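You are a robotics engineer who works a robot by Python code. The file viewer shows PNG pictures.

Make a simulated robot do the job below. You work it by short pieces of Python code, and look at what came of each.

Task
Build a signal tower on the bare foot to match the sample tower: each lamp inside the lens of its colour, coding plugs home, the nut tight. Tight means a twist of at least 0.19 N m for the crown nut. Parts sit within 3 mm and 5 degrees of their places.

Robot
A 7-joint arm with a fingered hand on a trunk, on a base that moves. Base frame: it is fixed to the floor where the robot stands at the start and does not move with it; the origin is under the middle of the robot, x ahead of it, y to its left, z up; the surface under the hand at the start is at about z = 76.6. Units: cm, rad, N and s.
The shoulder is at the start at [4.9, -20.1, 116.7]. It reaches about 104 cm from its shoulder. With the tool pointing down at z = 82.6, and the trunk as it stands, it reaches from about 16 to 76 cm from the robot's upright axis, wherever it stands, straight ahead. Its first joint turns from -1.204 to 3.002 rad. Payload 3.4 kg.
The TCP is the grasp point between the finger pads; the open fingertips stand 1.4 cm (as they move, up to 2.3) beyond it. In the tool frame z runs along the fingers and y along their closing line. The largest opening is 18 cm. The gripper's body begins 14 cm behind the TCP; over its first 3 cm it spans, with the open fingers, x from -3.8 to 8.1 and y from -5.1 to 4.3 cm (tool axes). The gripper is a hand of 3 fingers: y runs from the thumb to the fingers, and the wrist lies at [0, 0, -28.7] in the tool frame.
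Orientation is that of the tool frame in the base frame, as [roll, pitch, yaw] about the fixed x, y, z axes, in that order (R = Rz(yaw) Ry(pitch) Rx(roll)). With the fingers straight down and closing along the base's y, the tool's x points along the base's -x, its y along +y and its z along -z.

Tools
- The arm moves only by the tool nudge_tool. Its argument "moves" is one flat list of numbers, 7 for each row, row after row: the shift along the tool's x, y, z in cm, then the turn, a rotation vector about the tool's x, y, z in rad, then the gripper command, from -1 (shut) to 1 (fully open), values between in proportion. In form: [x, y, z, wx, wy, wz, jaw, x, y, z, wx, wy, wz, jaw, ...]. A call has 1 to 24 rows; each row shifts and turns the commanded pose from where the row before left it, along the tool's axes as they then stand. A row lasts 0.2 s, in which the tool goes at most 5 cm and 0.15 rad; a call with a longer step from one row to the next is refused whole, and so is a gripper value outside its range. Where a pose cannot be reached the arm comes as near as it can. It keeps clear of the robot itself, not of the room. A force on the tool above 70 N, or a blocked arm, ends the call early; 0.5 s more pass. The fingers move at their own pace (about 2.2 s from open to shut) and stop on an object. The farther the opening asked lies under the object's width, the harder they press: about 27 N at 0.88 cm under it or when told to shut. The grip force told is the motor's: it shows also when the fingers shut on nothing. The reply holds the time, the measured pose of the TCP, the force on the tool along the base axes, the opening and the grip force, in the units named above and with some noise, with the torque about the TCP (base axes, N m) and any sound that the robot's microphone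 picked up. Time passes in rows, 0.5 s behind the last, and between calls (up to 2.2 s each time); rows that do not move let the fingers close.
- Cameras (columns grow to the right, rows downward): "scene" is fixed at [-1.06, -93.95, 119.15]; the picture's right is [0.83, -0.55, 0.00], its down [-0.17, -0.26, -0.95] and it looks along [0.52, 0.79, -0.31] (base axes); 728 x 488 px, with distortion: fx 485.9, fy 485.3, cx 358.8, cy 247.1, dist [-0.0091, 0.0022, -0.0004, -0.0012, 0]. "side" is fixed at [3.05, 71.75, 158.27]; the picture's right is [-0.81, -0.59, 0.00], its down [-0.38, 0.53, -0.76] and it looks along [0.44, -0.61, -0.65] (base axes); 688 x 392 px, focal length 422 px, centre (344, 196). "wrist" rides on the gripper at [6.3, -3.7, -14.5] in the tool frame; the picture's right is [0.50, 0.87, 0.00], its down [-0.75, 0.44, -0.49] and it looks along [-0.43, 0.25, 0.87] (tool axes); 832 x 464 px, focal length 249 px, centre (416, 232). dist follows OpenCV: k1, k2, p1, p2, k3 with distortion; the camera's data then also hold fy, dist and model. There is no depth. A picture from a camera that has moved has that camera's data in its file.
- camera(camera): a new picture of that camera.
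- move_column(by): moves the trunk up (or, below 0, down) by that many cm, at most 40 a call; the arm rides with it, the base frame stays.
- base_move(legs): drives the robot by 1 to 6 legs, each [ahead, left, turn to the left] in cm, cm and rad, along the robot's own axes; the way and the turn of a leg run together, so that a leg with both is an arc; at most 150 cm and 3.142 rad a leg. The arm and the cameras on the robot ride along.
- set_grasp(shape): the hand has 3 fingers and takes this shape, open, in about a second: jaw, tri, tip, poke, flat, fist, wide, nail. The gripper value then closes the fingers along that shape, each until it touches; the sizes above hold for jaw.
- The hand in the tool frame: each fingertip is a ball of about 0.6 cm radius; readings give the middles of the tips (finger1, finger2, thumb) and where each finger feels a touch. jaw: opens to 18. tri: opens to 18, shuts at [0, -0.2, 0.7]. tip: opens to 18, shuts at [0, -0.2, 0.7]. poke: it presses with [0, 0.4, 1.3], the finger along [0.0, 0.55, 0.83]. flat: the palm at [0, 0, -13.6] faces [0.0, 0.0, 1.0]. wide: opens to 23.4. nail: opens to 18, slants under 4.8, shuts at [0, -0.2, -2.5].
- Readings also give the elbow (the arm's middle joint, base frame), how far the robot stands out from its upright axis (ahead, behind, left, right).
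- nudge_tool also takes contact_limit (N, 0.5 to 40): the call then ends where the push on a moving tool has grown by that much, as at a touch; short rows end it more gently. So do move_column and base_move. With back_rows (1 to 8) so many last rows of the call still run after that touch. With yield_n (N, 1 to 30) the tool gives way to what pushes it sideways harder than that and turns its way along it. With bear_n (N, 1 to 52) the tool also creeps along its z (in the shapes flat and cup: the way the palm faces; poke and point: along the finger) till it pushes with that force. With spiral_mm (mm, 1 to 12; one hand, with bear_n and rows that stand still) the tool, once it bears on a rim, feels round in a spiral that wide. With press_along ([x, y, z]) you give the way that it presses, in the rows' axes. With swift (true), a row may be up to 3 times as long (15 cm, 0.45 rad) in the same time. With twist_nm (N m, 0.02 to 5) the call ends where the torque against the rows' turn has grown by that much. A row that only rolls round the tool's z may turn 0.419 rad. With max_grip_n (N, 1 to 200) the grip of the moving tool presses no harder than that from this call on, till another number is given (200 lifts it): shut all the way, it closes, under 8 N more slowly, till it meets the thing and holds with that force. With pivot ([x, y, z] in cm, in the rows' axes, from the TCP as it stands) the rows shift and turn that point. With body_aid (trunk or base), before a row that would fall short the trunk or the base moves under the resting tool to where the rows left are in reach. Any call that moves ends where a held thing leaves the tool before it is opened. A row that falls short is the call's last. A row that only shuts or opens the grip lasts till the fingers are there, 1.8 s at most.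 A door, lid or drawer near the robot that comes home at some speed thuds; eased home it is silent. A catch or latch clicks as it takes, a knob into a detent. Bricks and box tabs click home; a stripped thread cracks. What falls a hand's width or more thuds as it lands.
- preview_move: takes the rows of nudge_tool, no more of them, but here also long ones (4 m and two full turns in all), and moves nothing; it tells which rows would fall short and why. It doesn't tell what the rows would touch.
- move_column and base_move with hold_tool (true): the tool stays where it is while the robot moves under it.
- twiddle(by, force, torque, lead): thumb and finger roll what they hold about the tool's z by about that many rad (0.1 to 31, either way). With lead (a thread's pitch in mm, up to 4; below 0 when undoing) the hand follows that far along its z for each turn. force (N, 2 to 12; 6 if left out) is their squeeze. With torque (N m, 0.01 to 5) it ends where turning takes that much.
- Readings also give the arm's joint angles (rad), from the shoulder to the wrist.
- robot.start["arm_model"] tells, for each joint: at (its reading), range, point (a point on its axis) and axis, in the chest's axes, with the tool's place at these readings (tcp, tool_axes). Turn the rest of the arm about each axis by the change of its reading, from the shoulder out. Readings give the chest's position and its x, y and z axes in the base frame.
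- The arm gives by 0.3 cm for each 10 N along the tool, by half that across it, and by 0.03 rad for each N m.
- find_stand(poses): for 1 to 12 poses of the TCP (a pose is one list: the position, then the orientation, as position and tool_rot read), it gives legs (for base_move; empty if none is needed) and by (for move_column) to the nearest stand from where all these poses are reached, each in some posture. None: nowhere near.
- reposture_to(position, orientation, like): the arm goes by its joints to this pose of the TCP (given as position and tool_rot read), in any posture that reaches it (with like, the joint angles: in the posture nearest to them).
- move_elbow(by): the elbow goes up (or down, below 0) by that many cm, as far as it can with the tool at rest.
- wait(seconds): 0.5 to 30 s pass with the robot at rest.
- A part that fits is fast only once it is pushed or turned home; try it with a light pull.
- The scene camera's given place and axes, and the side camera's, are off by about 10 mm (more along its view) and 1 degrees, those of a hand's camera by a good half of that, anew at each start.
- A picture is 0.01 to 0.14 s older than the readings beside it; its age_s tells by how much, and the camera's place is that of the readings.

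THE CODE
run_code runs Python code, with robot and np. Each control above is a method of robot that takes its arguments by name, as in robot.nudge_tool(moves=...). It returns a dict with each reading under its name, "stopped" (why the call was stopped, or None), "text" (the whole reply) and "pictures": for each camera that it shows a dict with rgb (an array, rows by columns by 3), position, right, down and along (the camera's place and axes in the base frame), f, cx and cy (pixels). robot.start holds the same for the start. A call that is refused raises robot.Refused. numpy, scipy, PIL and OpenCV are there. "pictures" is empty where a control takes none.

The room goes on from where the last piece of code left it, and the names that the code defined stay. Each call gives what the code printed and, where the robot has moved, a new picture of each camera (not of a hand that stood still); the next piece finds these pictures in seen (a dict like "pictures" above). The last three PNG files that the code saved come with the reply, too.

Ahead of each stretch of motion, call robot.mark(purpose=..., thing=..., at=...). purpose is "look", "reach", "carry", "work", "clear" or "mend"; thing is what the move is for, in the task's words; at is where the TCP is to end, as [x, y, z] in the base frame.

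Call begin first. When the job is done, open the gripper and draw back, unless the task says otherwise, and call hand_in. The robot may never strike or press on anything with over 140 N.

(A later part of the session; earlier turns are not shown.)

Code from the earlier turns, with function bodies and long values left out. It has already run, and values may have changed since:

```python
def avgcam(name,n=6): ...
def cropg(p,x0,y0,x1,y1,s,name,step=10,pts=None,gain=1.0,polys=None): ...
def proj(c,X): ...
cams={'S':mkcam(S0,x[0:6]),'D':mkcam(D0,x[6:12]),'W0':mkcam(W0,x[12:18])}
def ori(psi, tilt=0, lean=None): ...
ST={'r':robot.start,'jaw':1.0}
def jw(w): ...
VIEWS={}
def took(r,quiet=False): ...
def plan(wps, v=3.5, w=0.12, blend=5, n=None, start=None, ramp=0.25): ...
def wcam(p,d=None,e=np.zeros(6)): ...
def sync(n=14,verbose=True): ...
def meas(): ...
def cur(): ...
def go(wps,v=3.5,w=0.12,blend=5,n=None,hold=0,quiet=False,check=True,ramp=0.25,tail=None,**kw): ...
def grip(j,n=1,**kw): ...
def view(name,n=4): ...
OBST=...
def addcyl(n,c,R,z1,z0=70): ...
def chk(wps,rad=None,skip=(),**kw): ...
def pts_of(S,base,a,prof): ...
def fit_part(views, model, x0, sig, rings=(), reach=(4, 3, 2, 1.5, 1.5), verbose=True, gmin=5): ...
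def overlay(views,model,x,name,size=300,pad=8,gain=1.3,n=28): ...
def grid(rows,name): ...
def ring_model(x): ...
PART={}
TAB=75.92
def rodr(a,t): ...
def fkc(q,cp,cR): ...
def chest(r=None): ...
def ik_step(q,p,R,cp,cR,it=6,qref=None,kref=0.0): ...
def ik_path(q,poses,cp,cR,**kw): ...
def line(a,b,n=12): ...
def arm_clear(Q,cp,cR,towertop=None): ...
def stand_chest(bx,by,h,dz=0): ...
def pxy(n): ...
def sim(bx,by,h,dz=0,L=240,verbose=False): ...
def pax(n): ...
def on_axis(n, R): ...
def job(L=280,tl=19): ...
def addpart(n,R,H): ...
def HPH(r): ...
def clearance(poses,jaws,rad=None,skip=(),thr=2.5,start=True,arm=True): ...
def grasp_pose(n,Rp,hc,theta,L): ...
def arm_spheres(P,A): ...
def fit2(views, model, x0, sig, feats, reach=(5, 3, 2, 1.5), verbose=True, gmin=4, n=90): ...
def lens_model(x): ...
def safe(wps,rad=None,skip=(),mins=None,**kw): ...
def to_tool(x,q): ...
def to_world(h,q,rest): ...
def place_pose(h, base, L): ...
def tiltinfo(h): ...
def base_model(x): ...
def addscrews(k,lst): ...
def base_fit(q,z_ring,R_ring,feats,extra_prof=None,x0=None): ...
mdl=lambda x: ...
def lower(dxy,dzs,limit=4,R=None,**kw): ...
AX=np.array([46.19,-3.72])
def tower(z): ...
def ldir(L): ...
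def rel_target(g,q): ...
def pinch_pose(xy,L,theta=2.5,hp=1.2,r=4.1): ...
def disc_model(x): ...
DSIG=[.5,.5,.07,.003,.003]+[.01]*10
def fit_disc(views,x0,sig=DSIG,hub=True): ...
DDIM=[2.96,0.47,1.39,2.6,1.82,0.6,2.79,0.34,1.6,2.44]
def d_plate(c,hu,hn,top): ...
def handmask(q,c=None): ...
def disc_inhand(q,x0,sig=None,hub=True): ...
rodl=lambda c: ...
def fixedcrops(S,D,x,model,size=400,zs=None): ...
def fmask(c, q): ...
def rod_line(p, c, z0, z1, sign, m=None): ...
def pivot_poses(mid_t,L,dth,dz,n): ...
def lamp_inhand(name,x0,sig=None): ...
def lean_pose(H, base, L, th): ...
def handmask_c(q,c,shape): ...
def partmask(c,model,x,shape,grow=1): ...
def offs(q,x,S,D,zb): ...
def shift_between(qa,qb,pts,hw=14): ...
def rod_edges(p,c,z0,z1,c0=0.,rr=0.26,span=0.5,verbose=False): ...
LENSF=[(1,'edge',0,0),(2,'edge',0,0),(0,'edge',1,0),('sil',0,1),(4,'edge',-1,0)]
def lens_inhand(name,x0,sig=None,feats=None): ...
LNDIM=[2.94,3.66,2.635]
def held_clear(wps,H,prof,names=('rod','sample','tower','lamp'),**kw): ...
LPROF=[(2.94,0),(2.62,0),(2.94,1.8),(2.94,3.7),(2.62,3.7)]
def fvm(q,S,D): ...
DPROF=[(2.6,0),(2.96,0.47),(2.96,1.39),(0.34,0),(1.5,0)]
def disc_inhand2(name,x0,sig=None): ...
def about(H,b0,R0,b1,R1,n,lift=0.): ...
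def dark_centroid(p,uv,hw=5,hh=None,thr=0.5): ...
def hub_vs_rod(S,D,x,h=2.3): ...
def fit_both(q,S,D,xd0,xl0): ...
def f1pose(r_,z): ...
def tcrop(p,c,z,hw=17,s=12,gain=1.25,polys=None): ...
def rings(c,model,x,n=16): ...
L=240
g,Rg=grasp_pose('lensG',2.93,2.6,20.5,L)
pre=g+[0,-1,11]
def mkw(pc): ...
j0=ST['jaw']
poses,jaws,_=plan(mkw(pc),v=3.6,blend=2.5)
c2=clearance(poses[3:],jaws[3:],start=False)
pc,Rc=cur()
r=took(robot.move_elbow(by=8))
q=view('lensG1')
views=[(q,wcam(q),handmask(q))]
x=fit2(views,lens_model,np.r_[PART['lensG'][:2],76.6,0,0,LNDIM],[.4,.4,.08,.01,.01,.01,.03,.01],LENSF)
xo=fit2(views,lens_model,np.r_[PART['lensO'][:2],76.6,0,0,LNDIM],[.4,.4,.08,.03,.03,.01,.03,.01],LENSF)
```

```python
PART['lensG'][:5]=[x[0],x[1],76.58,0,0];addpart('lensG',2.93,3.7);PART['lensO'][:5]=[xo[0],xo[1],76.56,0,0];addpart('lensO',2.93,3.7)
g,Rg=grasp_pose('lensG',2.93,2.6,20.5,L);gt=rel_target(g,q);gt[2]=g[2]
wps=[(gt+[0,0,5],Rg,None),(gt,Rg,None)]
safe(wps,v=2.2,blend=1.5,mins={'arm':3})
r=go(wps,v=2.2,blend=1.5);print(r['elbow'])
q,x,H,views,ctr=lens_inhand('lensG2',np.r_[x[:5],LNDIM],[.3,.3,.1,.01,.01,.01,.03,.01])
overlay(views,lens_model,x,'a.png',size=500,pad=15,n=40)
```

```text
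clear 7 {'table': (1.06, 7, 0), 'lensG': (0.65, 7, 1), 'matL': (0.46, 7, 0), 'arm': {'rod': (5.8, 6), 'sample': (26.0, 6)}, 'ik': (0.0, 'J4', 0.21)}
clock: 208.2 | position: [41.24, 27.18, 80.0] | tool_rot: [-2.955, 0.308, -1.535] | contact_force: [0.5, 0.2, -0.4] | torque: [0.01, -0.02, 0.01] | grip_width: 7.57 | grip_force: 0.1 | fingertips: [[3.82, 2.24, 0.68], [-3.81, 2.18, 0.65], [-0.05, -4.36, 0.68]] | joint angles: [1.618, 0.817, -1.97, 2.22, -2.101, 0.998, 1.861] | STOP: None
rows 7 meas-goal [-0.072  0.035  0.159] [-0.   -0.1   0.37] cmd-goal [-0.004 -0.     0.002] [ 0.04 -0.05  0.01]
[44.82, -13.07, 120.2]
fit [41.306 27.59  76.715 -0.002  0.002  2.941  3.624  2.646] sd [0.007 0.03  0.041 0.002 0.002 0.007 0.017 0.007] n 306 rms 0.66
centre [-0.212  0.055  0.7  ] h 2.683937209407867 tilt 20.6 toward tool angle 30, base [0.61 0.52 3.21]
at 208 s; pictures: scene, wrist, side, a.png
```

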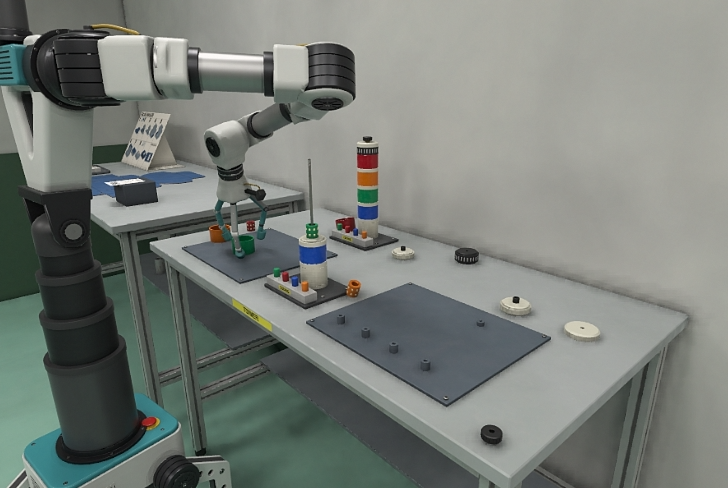

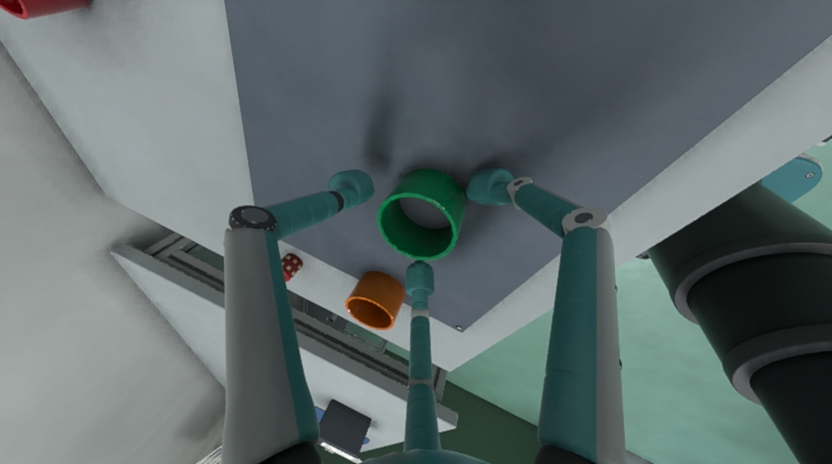

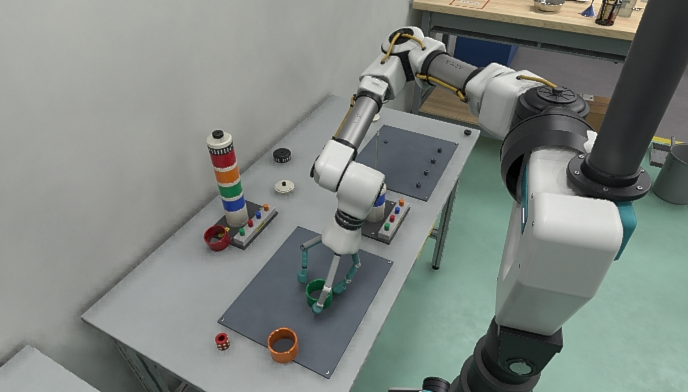

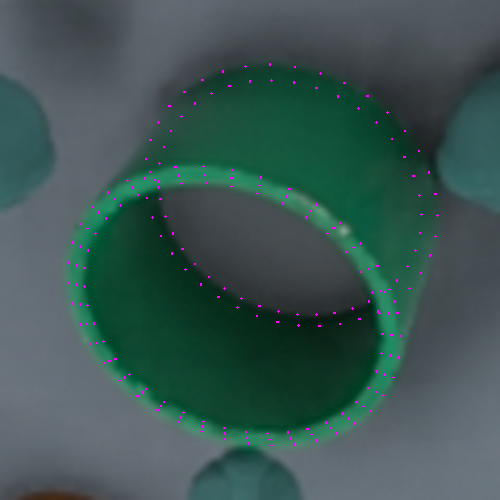

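```python
r=grip(-1,n=2,max_grip_n=7)
q,x,H,views,ctr=lens_inhand('lensG3',np.r_[x[:5],LNDIM])
assert r['grip_force']>5 and all(t is not None for t in r['touch'])
OBST.pop('lensG',None)
pc,Rc=cur();Lp=260;tgt=AX-[0.2,0.03]
p1,R1=lean_pose(H,[*(tgt+0.3*ldir(Lp)[:2]),106.2],Lp,19.2);p2,_=lean_pose(H,[*tgt,88.7],Lp,19.2)
wps=[(pc+[0,0,7],None,None),(p1+[-1,10,1.8],R1,None),(p1+[0,0,1.6],R1,None),(p2,R1,None)]
safe(wps,rad=3.5,v=3.6,blend=2.5,mins={'arm':3});b=held_clear(wps,H,LPROF,v=3.6,blend=2.5)
assert b['rod'][0]>0.8 and b['lamp'][0]>0.6
robot.mark(purpose='carry',thing='green lens',at=[float(v) for v in p2-[0,0,1.5]])
r=go(wps,v=3.6,blend=2.5)
q,x,H,views,ctr=lens_inhand('lensG4',to_world(H,{'tcp':meas()},LNDIM))
def lens_offset(q,x,zb):
    S,_=avgcam('scene',6);D,_=avgcam('side',6);fv=fvm(q,S,D)
    xl=fit2(fv,lens_model,x,[.3,.3,.2,.003,.003,.03,.05,.01],[(1,'edge',-1,0),(0,'edge',1,0),('sil',0,1)],reach=(2,1.5,1.2))
    xt=fit2(fv,lens_model,np.r_[AX,zb-4.7,0,0,2.92,4.5,2.62],[.3,.3,.001,.001,.001,.05,.001,.001],[('sil',0,1)],reach=(2,1.5,1.2))
    o,n,w=rod_edges(q,wcam(q),x[2]+5,min(x[2]+9,103.5));print('lens-below',xl[:2]-xt[:2],'| wrist: along',n.round(2),'%.3f'%((x[:3]-np.r_[AX,0])@n-o),'fixed says %.3f'%((xl[:2]-xt[:2])@n[:2]))
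    grid([overlay([(q,wcam(q),None)],lens_model,x,None,size=420,pad=25)+overlay(fv,lens_model,xl,None,size=420,pad=14,n=16)],'a.png');return xl,xt
xl,xt=lens_offset(q,x,87.2)
```

```text
clock: 209.7 | position: [41.25, 27.15, 80.05] | tool_rot: [-2.955, 0.308, -1.537] | contact_force: [-0.5, -0.2, 0.7] | mean force: [0.26, 0.08, 0.25] | torque: [-0.02, 0.01, -0.02] | grip_width: 5.69 | grip_force: 7.1 | fingertips: [[3.0, 1.71, 0.72], [-2.99, 1.82, 0.72], [0.0, -3.25, 0.66]] | touch: [[2.71, 1.52, 0.87], [-2.66, 1.58, 0.6], [-0.02, -2.88, 0.67]] | joint angles: [1.62, 0.819, -1.97, 2.22, -2.098, 0.998, 1.859] | STOP: None
rows 2 meas-goal [-0.058  0.006  0.207] [-0.04 -0.05  0.25] cmd-goal [-0.005 -0.007 -0.005] [-0.07  0.01  0.01]
fit [41.336 27.572 76.798 -0.021 -0.022  2.94   3.634  2.645] sd [0.008 0.039 0.055 0.002 0.003 0.009 0.023 0.009] n 256 rms 0.58
centre [-0.158  0.088  0.7  ] h 2.6297836060612227 tilt 18.9 toward tool angle 29, base [0.59 0.5  3.19]
clear 25 {'rod': (1.94, 25, 20), 'table': (1.41, 0, 0), 'tower': (2.05, 25, 0), 'matL': (0.81, 0, 0), 'lamp': (1.6, 25, 0), 'arm': {'rod': (5.9, 0), 'sample': (25.8, 0)}, 'ik': (0.0, 'J4', 0.2)}
held {'rod': (1.98, 18), 'sample': (27.32, 11), 'tower': (1.13, 25), 'lamp': (1.14, 23)}
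clock: 215.6 | position: [45.91, -4.11, 91.94] | tool_rot: [-2.977, 0.299, -1.198] | contact_force: [0.5, 0.3, -0.5] | torque: [-0.02, -0.04, 0.01] | grip_width: 5.7 | grip_force: 6.5 | fingertips: [[3.01, 1.69, 0.73], [-3.01, 1.72, 0.69], [0.0, -3.25, 0.66]] | touch: [[2.74, 1.54, 0.82], [-2.64, 1.49, 0.62], [0.01, -3.05, 0.6]] | joint angles: [1.824, 1.808, -1.791, 2.072, -1.374, 1.342, 0.188] | STOP: None
rows 25 meas-goal [-0.179 -0.005 -0.019] [ 0.33  0.28 -0.01] cmd-goal [-0.029  0.026  0.017] [ 0.03 -0.05  0.  ]
fit [45.86  -3.668 88.688  0.003 -0.016  2.938  3.599  2.658] sd [0.02  0.035 0.056 0.002 0.003 0.009 0.024 0.009] n 255 rms 0.72
centre [-0.193  0.008  0.7  ] h 2.6474877589361427 tilt 18.6 toward tool angle 29, base [0.55 0.42 3.21]
fit [46.092 -3.659 88.663  0.003 -0.017  2.921  3.633  2.658] sd [0.038 0.052 0.035 0.003 0.003 0.021 0.038 0.01 ] n 143 rms 0.55
fit [46.186 -3.645 82.5    0.     0.     2.872  4.5    2.62 ] sd [0.029 0.055 0.001 0.001 0.001 0.022 0.001 0.001] n 50 rms 0.56
lens-below [-0.094 -0.015] | wrist: along [0.89 0.46 0.  ] -0.106 fixed says -0.090
at 216 s; pictures: scene, wrist, side, a.png
```

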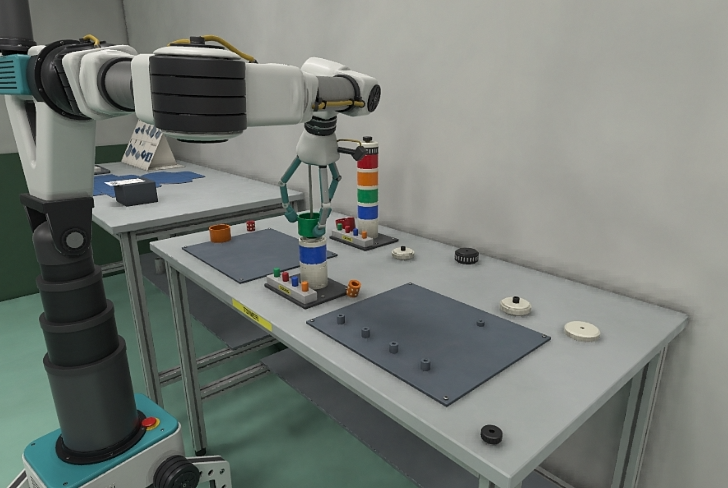

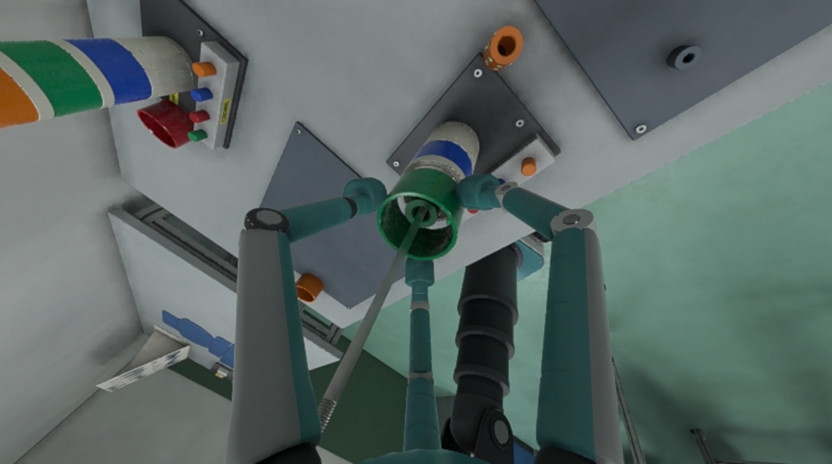

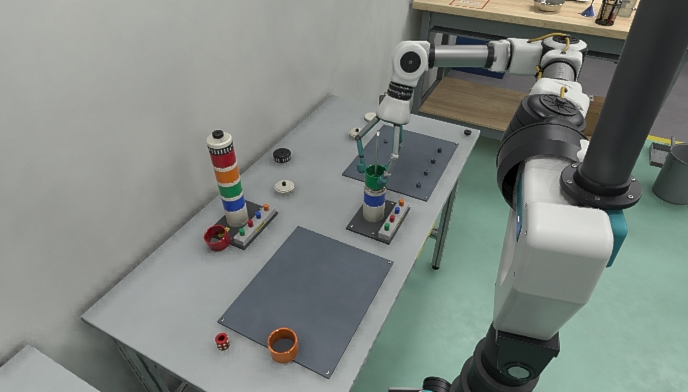

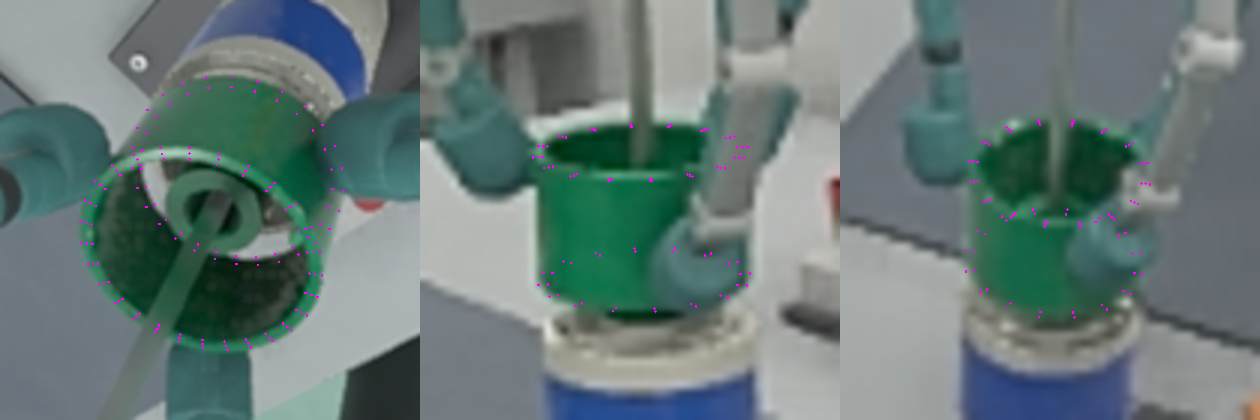

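```python
pc,Rc=cur();dxy=np.array([0.10,0.03]);z0=pc[2]
print(clearance([(pc+[*dxy,-0.6],Rc),(pc+[*dxy,-1.6],Rc)],[-1,-1],rad=3.5))
r=lower(dxy,[0.45,0.8,1.05,1.25,1.45,1.65,1.85,2.0],limit=3.5)
print('went down',z0-cur()[0][2])
q,x,H,views,ctr=lens_inhand('lensG5',to_world(H,{'tcp':meas()},LNDIM))
xl,xt=lens_offset(q,x,87.2)
```

```text
{'rod': (0.83, 2, 20), 'tower': (0.51, 2, 0), 'lamp': (1.51, 2, 1), 'arm': {'rod': (12.1, 1), 'sample': (40.5, 1)}, 'ik': (0.0, 'J4', 0.45)}
clock: 217.6 | position: [46.33, -3.9, 90.67] | tool_rot: [-2.976, 0.295, -1.198] | contact_force: [-0.3, -0.6, 1.8] | torque: [-0.06, -0.01, -0.02] | grip_width: 5.72 | grip_force: 7.3 | fingertips: [[2.93, 1.71, 0.6], [-3.1, 1.73, 0.71], [0.01, -3.36, 0.63]] | touch: [[2.65, 1.54, 0.74], [-2.71, 1.44, 0.6], [-0.01, -2.99, 0.54]] | joint angles: [1.801, 1.803, -1.81, 2.065, -1.388, 1.302, 0.18] | stopped in row 7: the force on the tool changed by as much as was asked; the commanded pose now lies on the row's line, as far along as the tool got | STOP: stopped in row 7: the force on the tool changed by as much as was asked; the commanded pose now lies on the row's line, as far along as the tool got
rows 8 meas-goal [0.17  0.149 0.693] [ 0.11  0.2  -0.03] cmd-goal [0.007 0.006 0.604] [-0.01  0.11  0.  ]
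went down 1.3957357782528277
fit [46.311 -3.464 87.403 -0.003  0.001  2.935  3.651  2.658] sd [0.02  0.035 0.057 0.003 0.003 0.009 0.025 0.009] n 263 rms 0.8
centre [-0.228 -0.02   0.7  ] h 2.675696902914225 tilt 19.4 toward tool angle 28, base [0.56 0.4  3.22]
fit [46.256 -3.69  87.36  -0.003  0.     2.909  3.654  2.658] sd [0.034 0.047 0.031 0.003 0.003 0.021 0.037 0.01 ] n 148 rms 0.41
fit [46.193 -3.681 82.5    0.    -0.     2.886  4.5    2.62 ] sd [0.029 0.055 0.001 0.001 0.001 0.022 0.001 0.001] n 50 rms 0.56
lens-below [ 0.062 -0.01 ] | wrist: along [0.87 0.49 0.  ] 0.113 fixed says 0.050
at 218 s; pictures: scene, wrist, side, a.png
```

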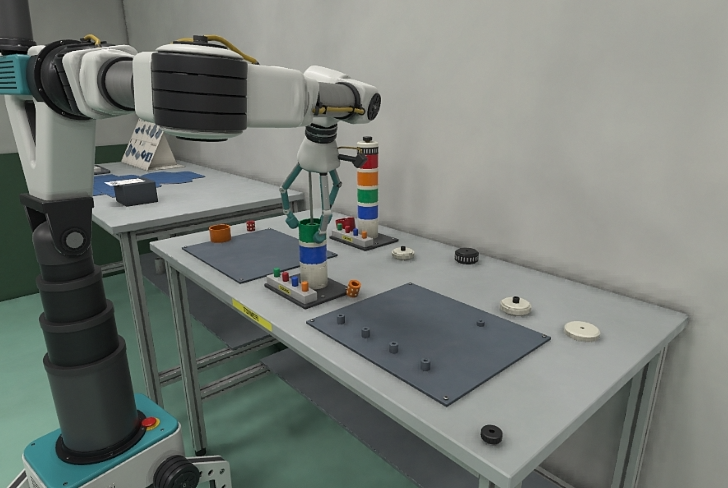

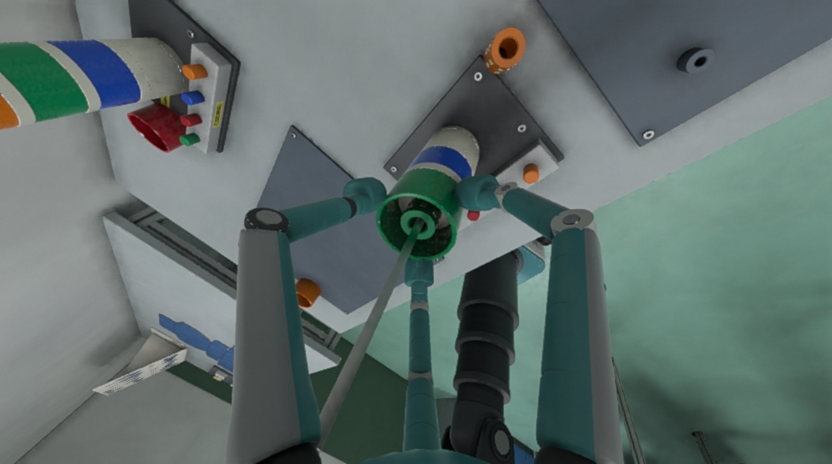

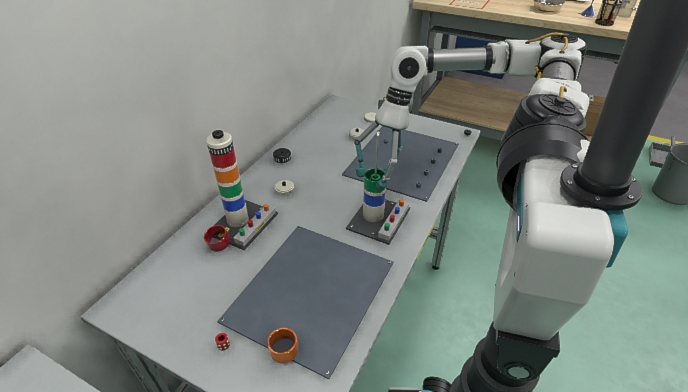

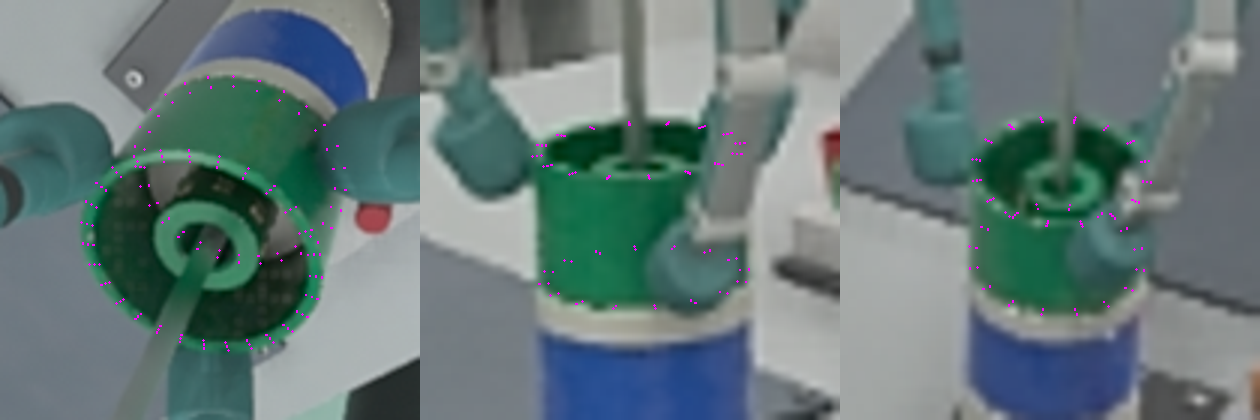

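```python
tower(91.05);OBST.pop('lamp',None)
L=255;Rg=ori(L-150);g=np.r_[PART['d2'][:2],TAB+1.02]-Rg@[0,0,0.7];pre=g+[0,0,4.0]
def mkw(pc): return [(pc+ldir(260)*0.2+[0,0,3.4],None,None),(pc+ldir(270)*7.5+[0,0,4.2],None,None),([58,-11,93],ori(L-150,12),None),(pre+[-3,-2,3],Rg,jw(7.4)),(pre,Rg,jw(7.4))]
pc,Rc=cur();j0=ST['jaw'];ST['jaw']=jw(7.0);c=safe(mkw(pc),v=3.6,blend=2.5,mins={'arm':3})
poses,jaws,_=plan(mkw(pc),v=3.6,blend=2.5);c2=clearance(poses[3:],jaws[3:],start=False);print(c2);chk(mkw(pc)+[(g,None,None)],v=3.6,blend=1);ST['jaw']=j0
assert c2.get('rod',(9,))[0]>0.8
robot.mark(purpose='clear',thing='green lens',at=[float(v) for v in pc+ldir(270)*7.5+[0,0,4.2]])
r=grip(jw(7.0));pc,Rc=cur()
robot.mark(purpose='reach',thing='third deck disc',at=[float(v) for v in g])
r=go(mkw(pc),v=3.6,blend=2.5)
q=view('d2a');views=[(q,wcam(q),handmask(q))]
x=fit_disc(views,np.r_[PART['d2'][:2],TAB,0,0,DDIM])
S,_=avgcam('scene',4);D,_=avgcam('side',4);fv=[(S,cams['S'],None),(D,cams['D'],None)]
xl=fit2(fv,lens_model,np.r_[AX,87.3,0,0,LNDIM],[.3,.3,.2,.03,.03,.03,.05,.01],[(1,'edge',-1,0),(0,'edge',1,0),('sil',0,1)],reach=(2,1.5,1.2))
grid([overlay(views,disc_model,x,None,size=420,pad=15)+[tcrop(S,cams['S'],86,30,7),tcrop(D,cams['D'],86,30,7)]],'a.png')
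```

```text
clear 17 {'rod': (0.91, 0, 20), 'tower': (0.51, 1, 1), 'arm': {'rod': (10.4, 16), 'sample': (11.3, 16)}, 'ik': (0.0, 'J4', 0.45)}
{}
clear 19 {'rod': (0.91, 0, 20), 'table': (0.39, 19, 0), 'tower': (0.51, 0, 0), 'd2': (0.73, 19, 0), 'arm': {'rod': (8.5, 18), 'sample': (10.5, 18)}, 'ik': (0.0, 'J4', 0.45)}
clock: 218.8 | position: [46.17, -4.06, 90.72] | tool_rot: [-2.976, 0.297, -1.197] | contact_force: [-1.2, 1.1, -0.1] | mean force: [-0.06, 0.11, 0.87] | torque: [-0.01, 0.03, 0.0] | grip_width: 6.99 | grip_force: 0.0 | fingertips: [[3.64, 2.07, 0.71], [-3.63, 2.0, 0.76], [0.02, -4.14, 0.74]] | joint angles: [1.799, 1.801, -1.812, 2.065, -1.386, 1.3, 0.18] | STOP: None
rows 1 meas-goal [ 0.003 -0.017  0.139] [0.23 0.13 0.03] cmd-goal [-0.009 -0.02   0.027] [ 0.04 -0.06 -0.  ]
clock: 222.8 | position: [75.04, 1.37, 81.56] | tool_rot: [3.14, 0.002, -1.307] | contact_force: [0.2, 0.6, 0.0] | torque: [-0.01, 0.0, -0.02] | grip_width: 7.4 | grip_force: 0.0 | fingertips: [[3.71, 2.12, 0.74], [-3.7, 2.23, 0.76], [0.03, -4.36, 0.67]] | joint angles: [1.581, 0.88, -1.784, 0.995, -1.464, 1.342, 0.145] | STOP: None
rows 17 meas-goal [ 0.012  0.018 -0.08 ] [0.09 0.12 0.11] cmd-goal [ 0.019 -0.015 -0.012] [ 0.05 -0.   -0.02]
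fit [75.002  1.297 75.999 -0.     0.     2.963  0.47   1.39   2.6    1.82   0.602  2.792  0.346  1.6    2.447] sd [0.015 0.014 0.046 0.003 0.003 0.007 0.01  0.009 0.01  0.01  0.007 0.01  0.008 0.01  0.007] n 320 rms 0.41
fit [46.301 -3.567 87.325 -0.003 -0.025  2.884  3.62   2.635] sd [0.036 0.044 0.029 0.014 0.013 0.017 0.039 0.01 ] n 214 rms 0.42
at 223 s; pictures: scene, wrist, side, a.png
```

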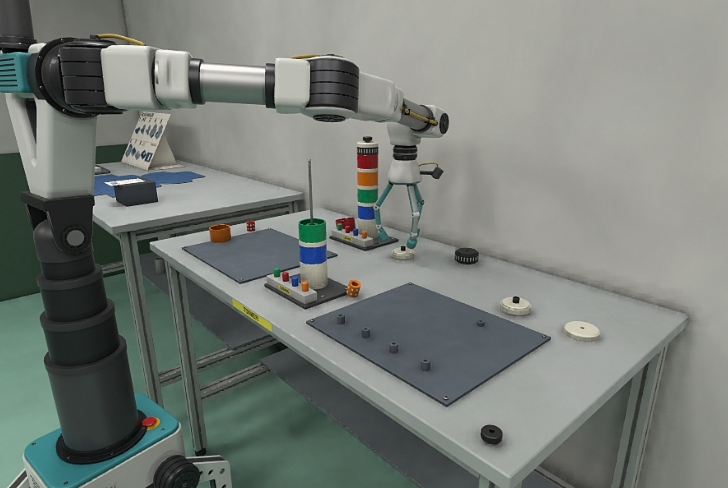

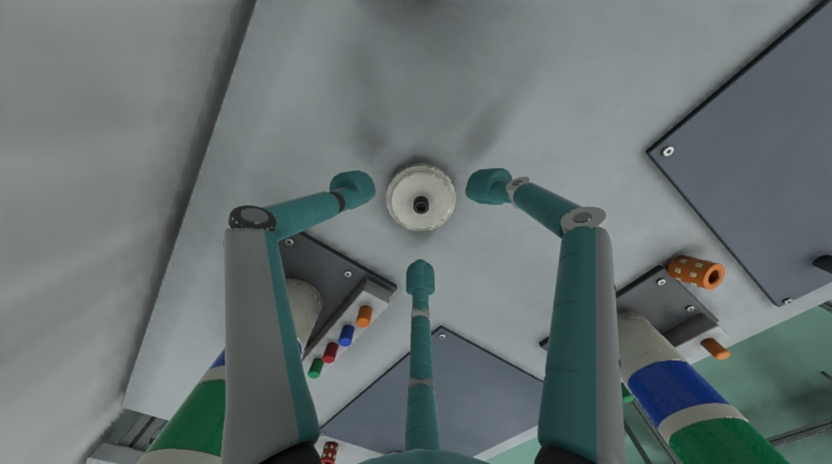

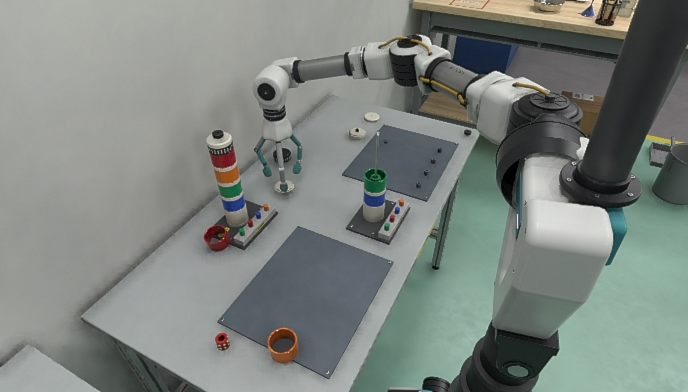

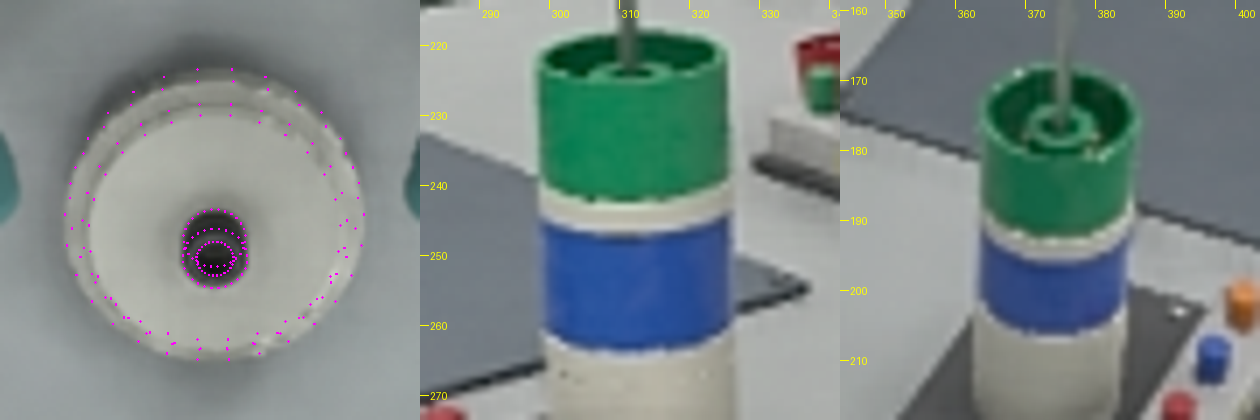

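```python
S,_=avgcam('scene',12);D,_=avgcam('side',12)
cu=proj(cams['S'],[76.3,19.4,86]).round().astype(int);cv_=proj(cams['D'],[76.3,19.4,86]).round().astype(int)
grid([[tcrop(S,cams['S'],86,22,10),cropg(S,cu[0]-22,cu[1]-22,cu[0]+22,cu[1]+22,10,None,gain=1.25),cropg(q,600,300,800,464,440/164,None,gain=1.3)],[tcrop(D,cams['D'],86,22,10),cropg(D,cv_[0]-22,cv_[1]-22,cv_[0]+22,cv_[1]+22,10,None,gain=1.25),cropg(VIEWS['lensG5'],380,110,500,230,440/120,None,gain=1.3)]],'a.png')
```

```text
at 223 s; pictures: a.png
```

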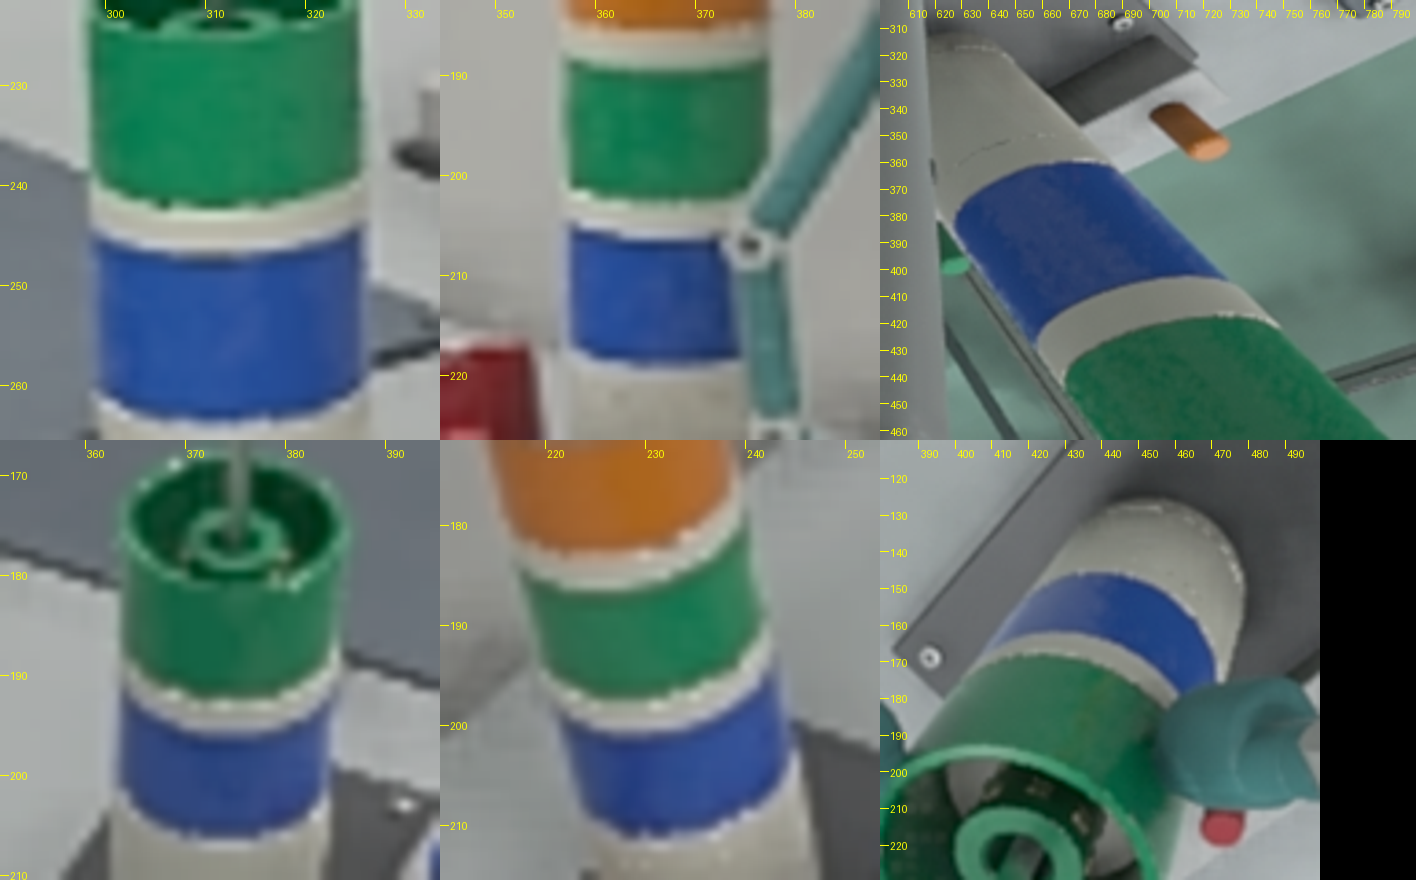

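```python
PART['d2'][:2]=x[:2];addcyl('d2',x[:2],2.96,77.3)
g=np.r_[x[:2],TAB+1.02+(x[2]-TAB)*0.6]-Rg@[0,0,0.7];gt=rel_target(g,q);print(g,gt)
wps=[(gt+[0,0,2.0],Rg,None),(gt,Rg,None)]
safe(wps,v=1.3,blend=1)
r=go(wps,v=1.3,blend=1)
q=view('d2b');x,H,views=disc_inhand(q,x,DSIG,hub=False)
h=(0.7-H[0][2])/H[1][2];ctr=H[0]+H[1]*h
assert np.hypot(*ctr[:2])<0.35 and 0.75<h<1.2
r=grip(-1,n=3,max_grip_n=7)
q=view('d2c');x,H,views=disc_inhand(q,x,hub=False)
overlay(views,disc_model,x,'a.png',size=400,pad=25)
```

```text
[75.002  1.297 77.687] [75.009  1.263 77.755]
clear 4 {'table': (0.51, 4, 0), 'd2': (0.81, 4, 1), 'arm': {'rod': (8.4, 3), 'sample': (10.3, 3)}, 'ik': (0.0, 'J6', 0.68)}
clock: 224.0 | position: [74.94, 1.28, 77.73] | tool_rot: [3.14, 0.001, -1.307] | contact_force: [0.7, 0.3, 0.1] | torque: [0.0, 0.03, 0.03] | grip_width: 7.4 | grip_force: 0.1 | fingertips: [[3.71, 2.12, 0.74], [-3.7, 2.23, 0.76], [0.03, -4.36, 0.67]] | joint angles: [1.503, 0.85, -1.791, 0.941, -1.456, 1.269, 0.122] | STOP: None
rows 4 meas-goal [-0.069  0.017 -0.025] [0.03 0.1  0.11] cmd-goal [-0.022  0.022 -0.002] [-0.06  0.02  0.04]
fit [74.985  1.311 75.954  0.    -0.001  2.959  0.47   1.392  2.6    1.82   0.601  2.788  0.352  1.6    2.447] sd [0.015 0.015 0.039 0.003 0.002 0.007 0.01  0.009 0.01  0.01  0.006 0.009 0.007 0.01  0.007] n 322 rms 0.42
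centre along f1 -0.04 across -0.04 height 1.08 tilt 0.1 toward tool angle -80, base [-0.02 -0.05  1.78]
clock: 225.4 | position: [74.96, 1.3, 77.73] | tool_rot: [3.14, 0.001, -1.307] | contact_force: [-0.5, -0.1, 0.6] | mean force: [0.15, -0.02, -0.02] | torque: [0.01, 0.02, 0.03] | grip_width: 5.63 | grip_force: 7.2 | fingertips: [[2.87, 1.76, 0.66], [-2.87, 1.68, 0.71], [-0.04, -3.27, 0.72]] | touch: [[2.58, 1.45, 0.67], [-2.64, 1.48, 0.68], [0.04, -2.9, 0.71]] | joint angles: [1.503, 0.85, -1.791, 0.942, -1.457, 1.269, 0.122] | STOP: None
rows 3 meas-goal [-0.027  0.014 -0.024] [0.09 0.08 0.08] cmd-goal [ 0.013 -0.013 -0.021] [ 0.05  0.07 -0.07]
fit [74.941  1.306 75.957  0.002 -0.004  2.962  0.47   1.392  2.6    1.821  0.602  2.788  0.355  1.6    2.444] sd [0.022 0.02  0.046 0.005 0.005 0.008 0.01  0.009 0.01  0.01  0.006 0.01  0.007 0.01  0.007] n 301 rms 0.42
centre along f1 0.00 across 0.02 height 1.07 tilt 0.2 toward tool angle -174, base [-0.01  0.01  1.77]
at 225 s; pictures: scene, wrist, side, a.png
```

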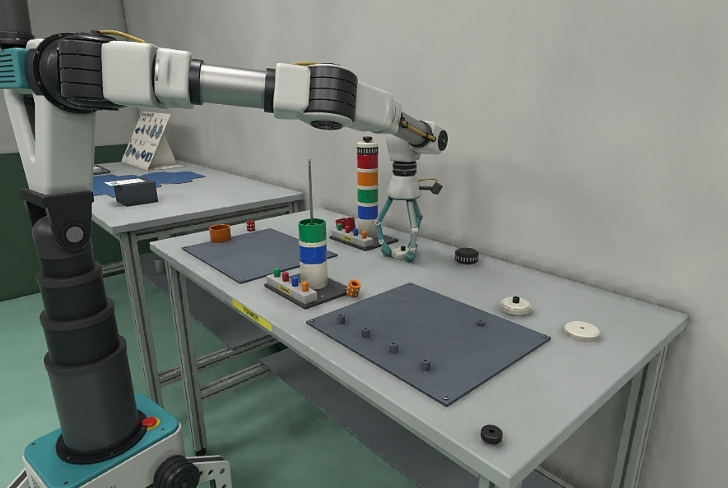

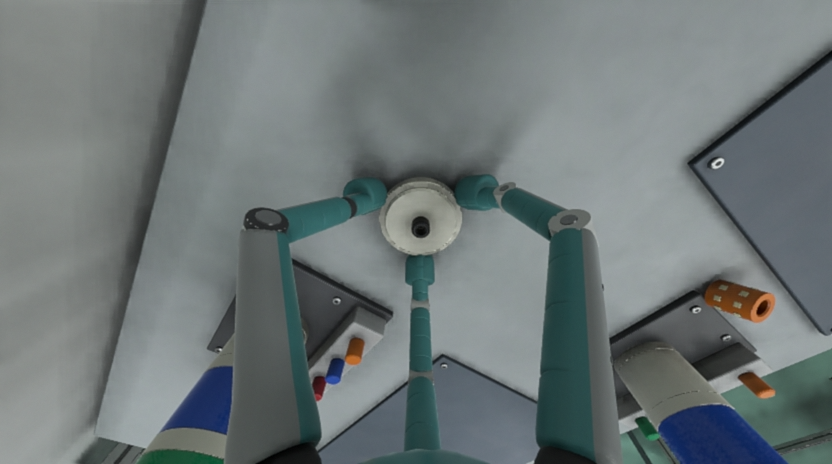

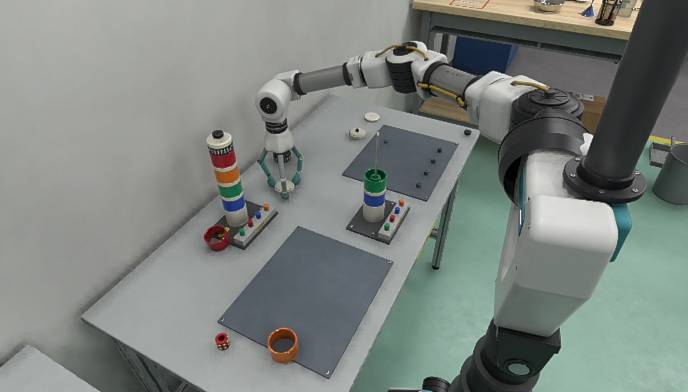

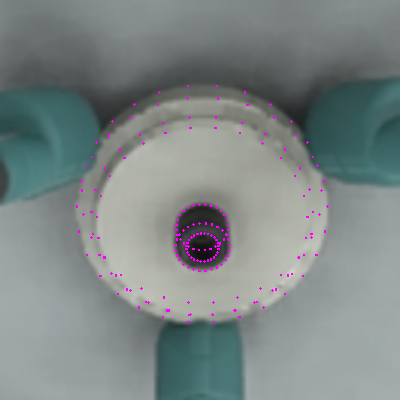

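```python
OBST.pop('d2',None);OBST.pop('d2hub',None)
pc,Rc=cur();Lp=255
p1,R1=place_pose(H,[*(AX-[0.08,0.02]),105.35],Lp)
wps=[(pc+[0,0,7],None,None),(p1+[8,1,1.8],R1,None),(p1+[0,0,1.2],R1,None),(p1,R1,None)]
safe(wps,rad=3.4,v=3.5,blend=2.5);b=held_clear(wps,H,DPROF,v=3.5,blend=2.5);assert b['rod'][0]>0.6
robot.mark(purpose='carry',thing='third deck disc',at=[float(p1[0]),float(p1[1]),92.4])
r=go(wps,v=3.5,blend=2.5)
def disc_vs_rod(name,H,z0=93,z1=100):
    q=view(name);x,H,views=disc_inhand(q,to_world(H,q,DDIM),hub=False)
    S,_=avgcam('scene',8);D,_=avgcam('side',8)
    o,n,w=rod_edges(q,wcam(q),z0,z1);b,(oS,nS),(oD,nD)=hub_vs_rod(S,D,x)
    A=np.array([nS[:2],nD[:2],n[:2]]);y=np.array([(b[:2]-AX)@nS[:2]-oS,(b[:2]-AX)@nD[:2]-0.03,(x[:2]-AX)@n[:2]-o])
    d=np.linalg.lstsq(A,y,rcond=None)[0];print('y',y,'n',n.round(2),'w %.2f'%w,'bore-rod',d,'res',A@d-y)
    grid([overlay(views,disc_model,x,None,size=400,pad=25)+fixedcrops(S,D,x,disc_model)],'a.png');return q,x,H,d,b
q,x,H,d,b=disc_vs_rod('d2d',H)
```

```text
clear 19 {'table': (0.48, 0, 2), 'arm': {'rod': (8.7, 0), 'sample': (10.3, 0)}, 'ik': (0.0, 'J6', 0.08)}
held {'rod': (0.92, 19), 'sample': (12.4, 1), 'tower': (12.45, 11)}
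clock: 229.7 | position: [46.06, -3.64, 107.07] | tool_rot: [3.14, 0.001, -1.307] | contact_force: [-0.2, -0.6, -0.6] | torque: [-0.01, 0.04, 0.0] | grip_width: 5.57 | grip_force: 7.2 | fingertips: [[2.87, 1.76, 0.66], [-2.87, 1.68, 0.71], [-0.04, -3.27, 0.72]] | touch: [[2.56, 1.51, 0.63], [-2.67, 1.52, 0.66], [0.05, -2.77, 0.75]] | joint angles: [2.009, 1.473, -1.557, 2.026, -1.361, 1.908, 0.627] | STOP: None
rows 19 meas-goal [-0.065  0.1   -0.053] [0.2  0.13 0.11] cmd-goal [-0.045  0.036 -0.03 ] [-0.01 -0.14  0.01]
fit [ 46.027  -3.648 105.348   0.008   0.      2.962   0.47    1.394   2.6     1.819   0.602   2.787   0.343   1.6     2.44 ] sd [0.021 0.021 0.047 0.005 0.005 0.008 0.01  0.01  0.01  0.01  0.006 0.01  0.007 0.01  0.007] n 299 rms 0.42
centre along f1 0.01 across 0.02 height 1.02 tilt 0.4 toward tool angle 97, base [0.   0.03 1.72]
hub px [308.396 143.623] [379.216 119.602] res [-0.06  0.17 -0.04 -0.22] base [ 46.066  -4.001 105.097] rod offs 0.007 0.163
y [ 0.012  0.217 -0.006] n [0.69 0.72 0.  ] w 0.59 bore-rod [-0.069 -0.083] res [-0.035 -0.116 -0.102]
at 230 s; pictures: scene, wrist, side, a.png
```

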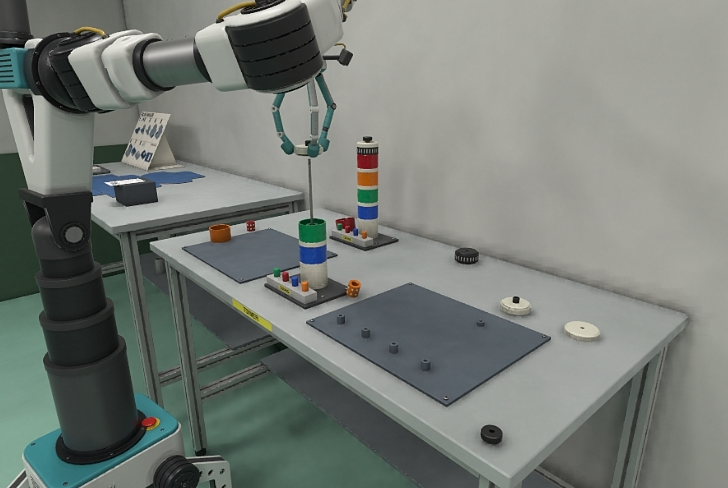

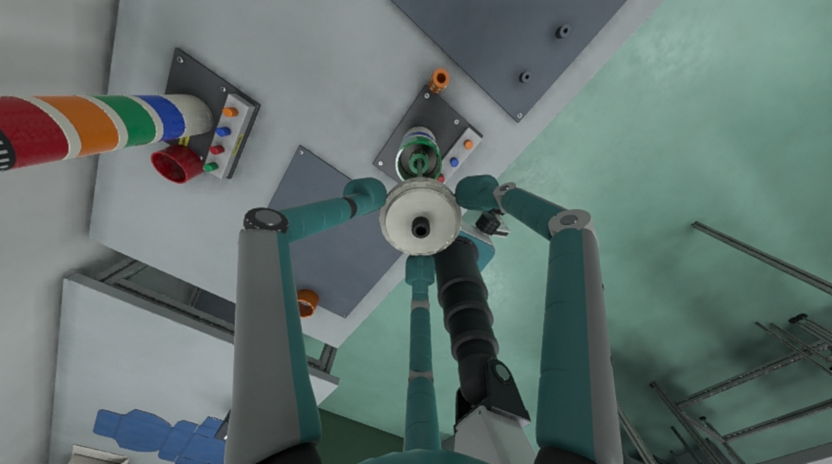

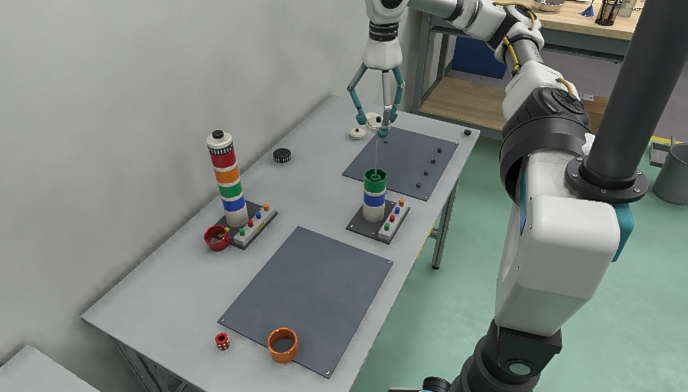

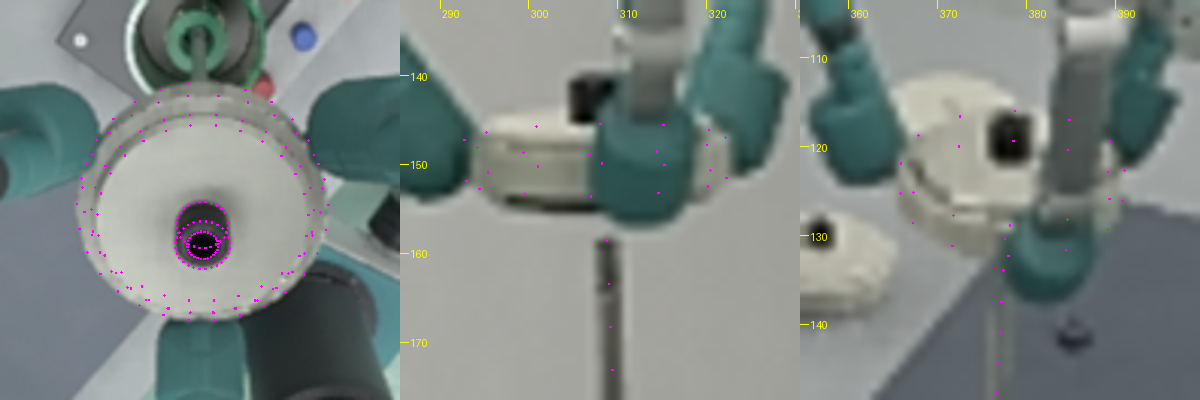

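```python
pc,Rc=cur();zb=105.15
safe([(pc-[0,0,zb-90.5],None,None)],rad=3.4,v=2,skip=('tower',))
r=lower(np.array([0.02,0.0]),[0.3,0.55,0.8,1.05,1.4,1.9,2.4],limit=3)
if not r['stopped']:
    pc1,_=cur();r=go([(np.r_[pc1[:2],pc[2]-(zb-91.6)],None,None)],v=2.0)
    if abs(r['contact_force'][2])<3: r=lower(np.zeros(2),[0.4,0.65,0.85,1.05,1.25,1.45],limit=3)
print('base z est',zb-(pc[2]-cur()[0][2]))
q=view('d2e');x,H,views=disc_inhand(q,to_world(H,q,DDIM),hub=False)
S,_=avgcam('scene',4);D,_=avgcam('side',4)
grid([overlay(views,disc_model,x,None,size=420,pad=15)+[tcrop(S,cams['S'],90,24,9),tcrop(D,cams['D'],90,24,9)]],'a.png')
```

```text
clear 10 {'rod': (1.61, 10, 20), 'arm': {'rod': (12.9, 9), 'sample': (34.0, 9)}, 'ik': (0.0, 'J6', 0.11)}
clock: 231.7 | position: [46.07, -3.72, 104.66] | tool_rot: [3.14, 0.001, -1.307] | contact_force: [0.4, -0.8, 0.1] | torque: [0.02, -0.02, 0.01] | grip_width: 5.57 | grip_force: 7.1 | fingertips: [[2.87, 1.76, 0.66], [-2.87, 1.68, 0.71], [-0.04, -3.27, 0.72]] | touch: [[2.59, 1.52, 0.62], [-2.48, 1.52, 0.68], [-0.03, -2.85, 0.67]] | joint angles: [1.965, 1.496, -1.574, 2.051, -1.395, 1.857, 0.618] | STOP: None
rows 7 meas-goal [-0.03  -0.016 -0.033] [0.22 0.27 0.11] cmd-goal [-0.003  0.005  0.005] [-0.    0.03 -0.01]
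clock: 233.9 | position: [46.17, -3.7, 93.45] | tool_rot: [3.14, 0.001, -1.307] | contact_force: [0.0, 0.1, 0.6] | torque: [0.01, -0.03, 0.0] | grip_width: 5.6 | grip_force: 7.4 | fingertips: [[2.87, 1.76, 0.66], [-2.87, 1.68, 0.71], [-0.04, -3.27, 0.72]] | touch: [[2.64, 1.47, 0.67], [-2.49, 1.48, 0.72], [0.01, -2.87, 0.68]] | joint angles: [1.766, 1.55, -1.674, 2.108, -1.555, 1.602, 0.597] | STOP: None
rows 8 meas-goal [ 0.073 -0.001 -0.093] [0.22 0.24 0.11] cmd-goal [ 0.039  0.025 -0.02 ] [-0.07 -0.03  0.05]
clock: 235.8 | position: [46.17, -3.57, 92.52] | tool_rot: [-3.141, 0.001, -1.307] | contact_force: [-0.3, 0.8, 2.0] | torque: [0.03, 0.01, 0.0] | grip_width: 5.62 | grip_force: 6.9 | fingertips: [[2.87, 1.76, 0.66], [-2.87, 1.68, 0.71], [-0.04, -3.27, 0.72]] | touch: [[2.6, 1.5, 0.74], [-2.59, 1.49, 0.74], [0.03, -2.82, 0.7]] | joint angles: [1.742, 1.552, -1.682, 2.108, -1.571, 1.576, 0.595] | stopped in row 6: the force on the tool changed by as much as was asked; the commanded pose now lies on the row's line, as far along as the tool got | STOP: stopped in row 6: the force on the tool changed by as much as was asked; the commanded pose now lies on the row's line, as far along as the tool got
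rows 6 meas-goal [0.034 0.104 0.447] [0.33 0.15 0.06] cmd-goal [ 0.    -0.007  0.362] [-0.02  0.01  0.  ]
base z est 90.49172341181911
fit [46.236 -3.37  90.564 -0.056 -0.083  2.942  0.47   1.388  2.6    1.821  0.596  2.79   0.34   1.6    2.455] sd [0.027 0.028 0.058 0.007 0.008 0.008 0.01  0.01  0.01  0.01  0.008 0.01  0.009 0.01  0.008] n 246 rms 0.88
centre along f1 -0.09 across 0.03 height 1.26 tilt 5.7 toward tool angle -131, base [-0.17 -0.11  1.96]
at 236 s; pictures: scene, wrist, side, a.png
```

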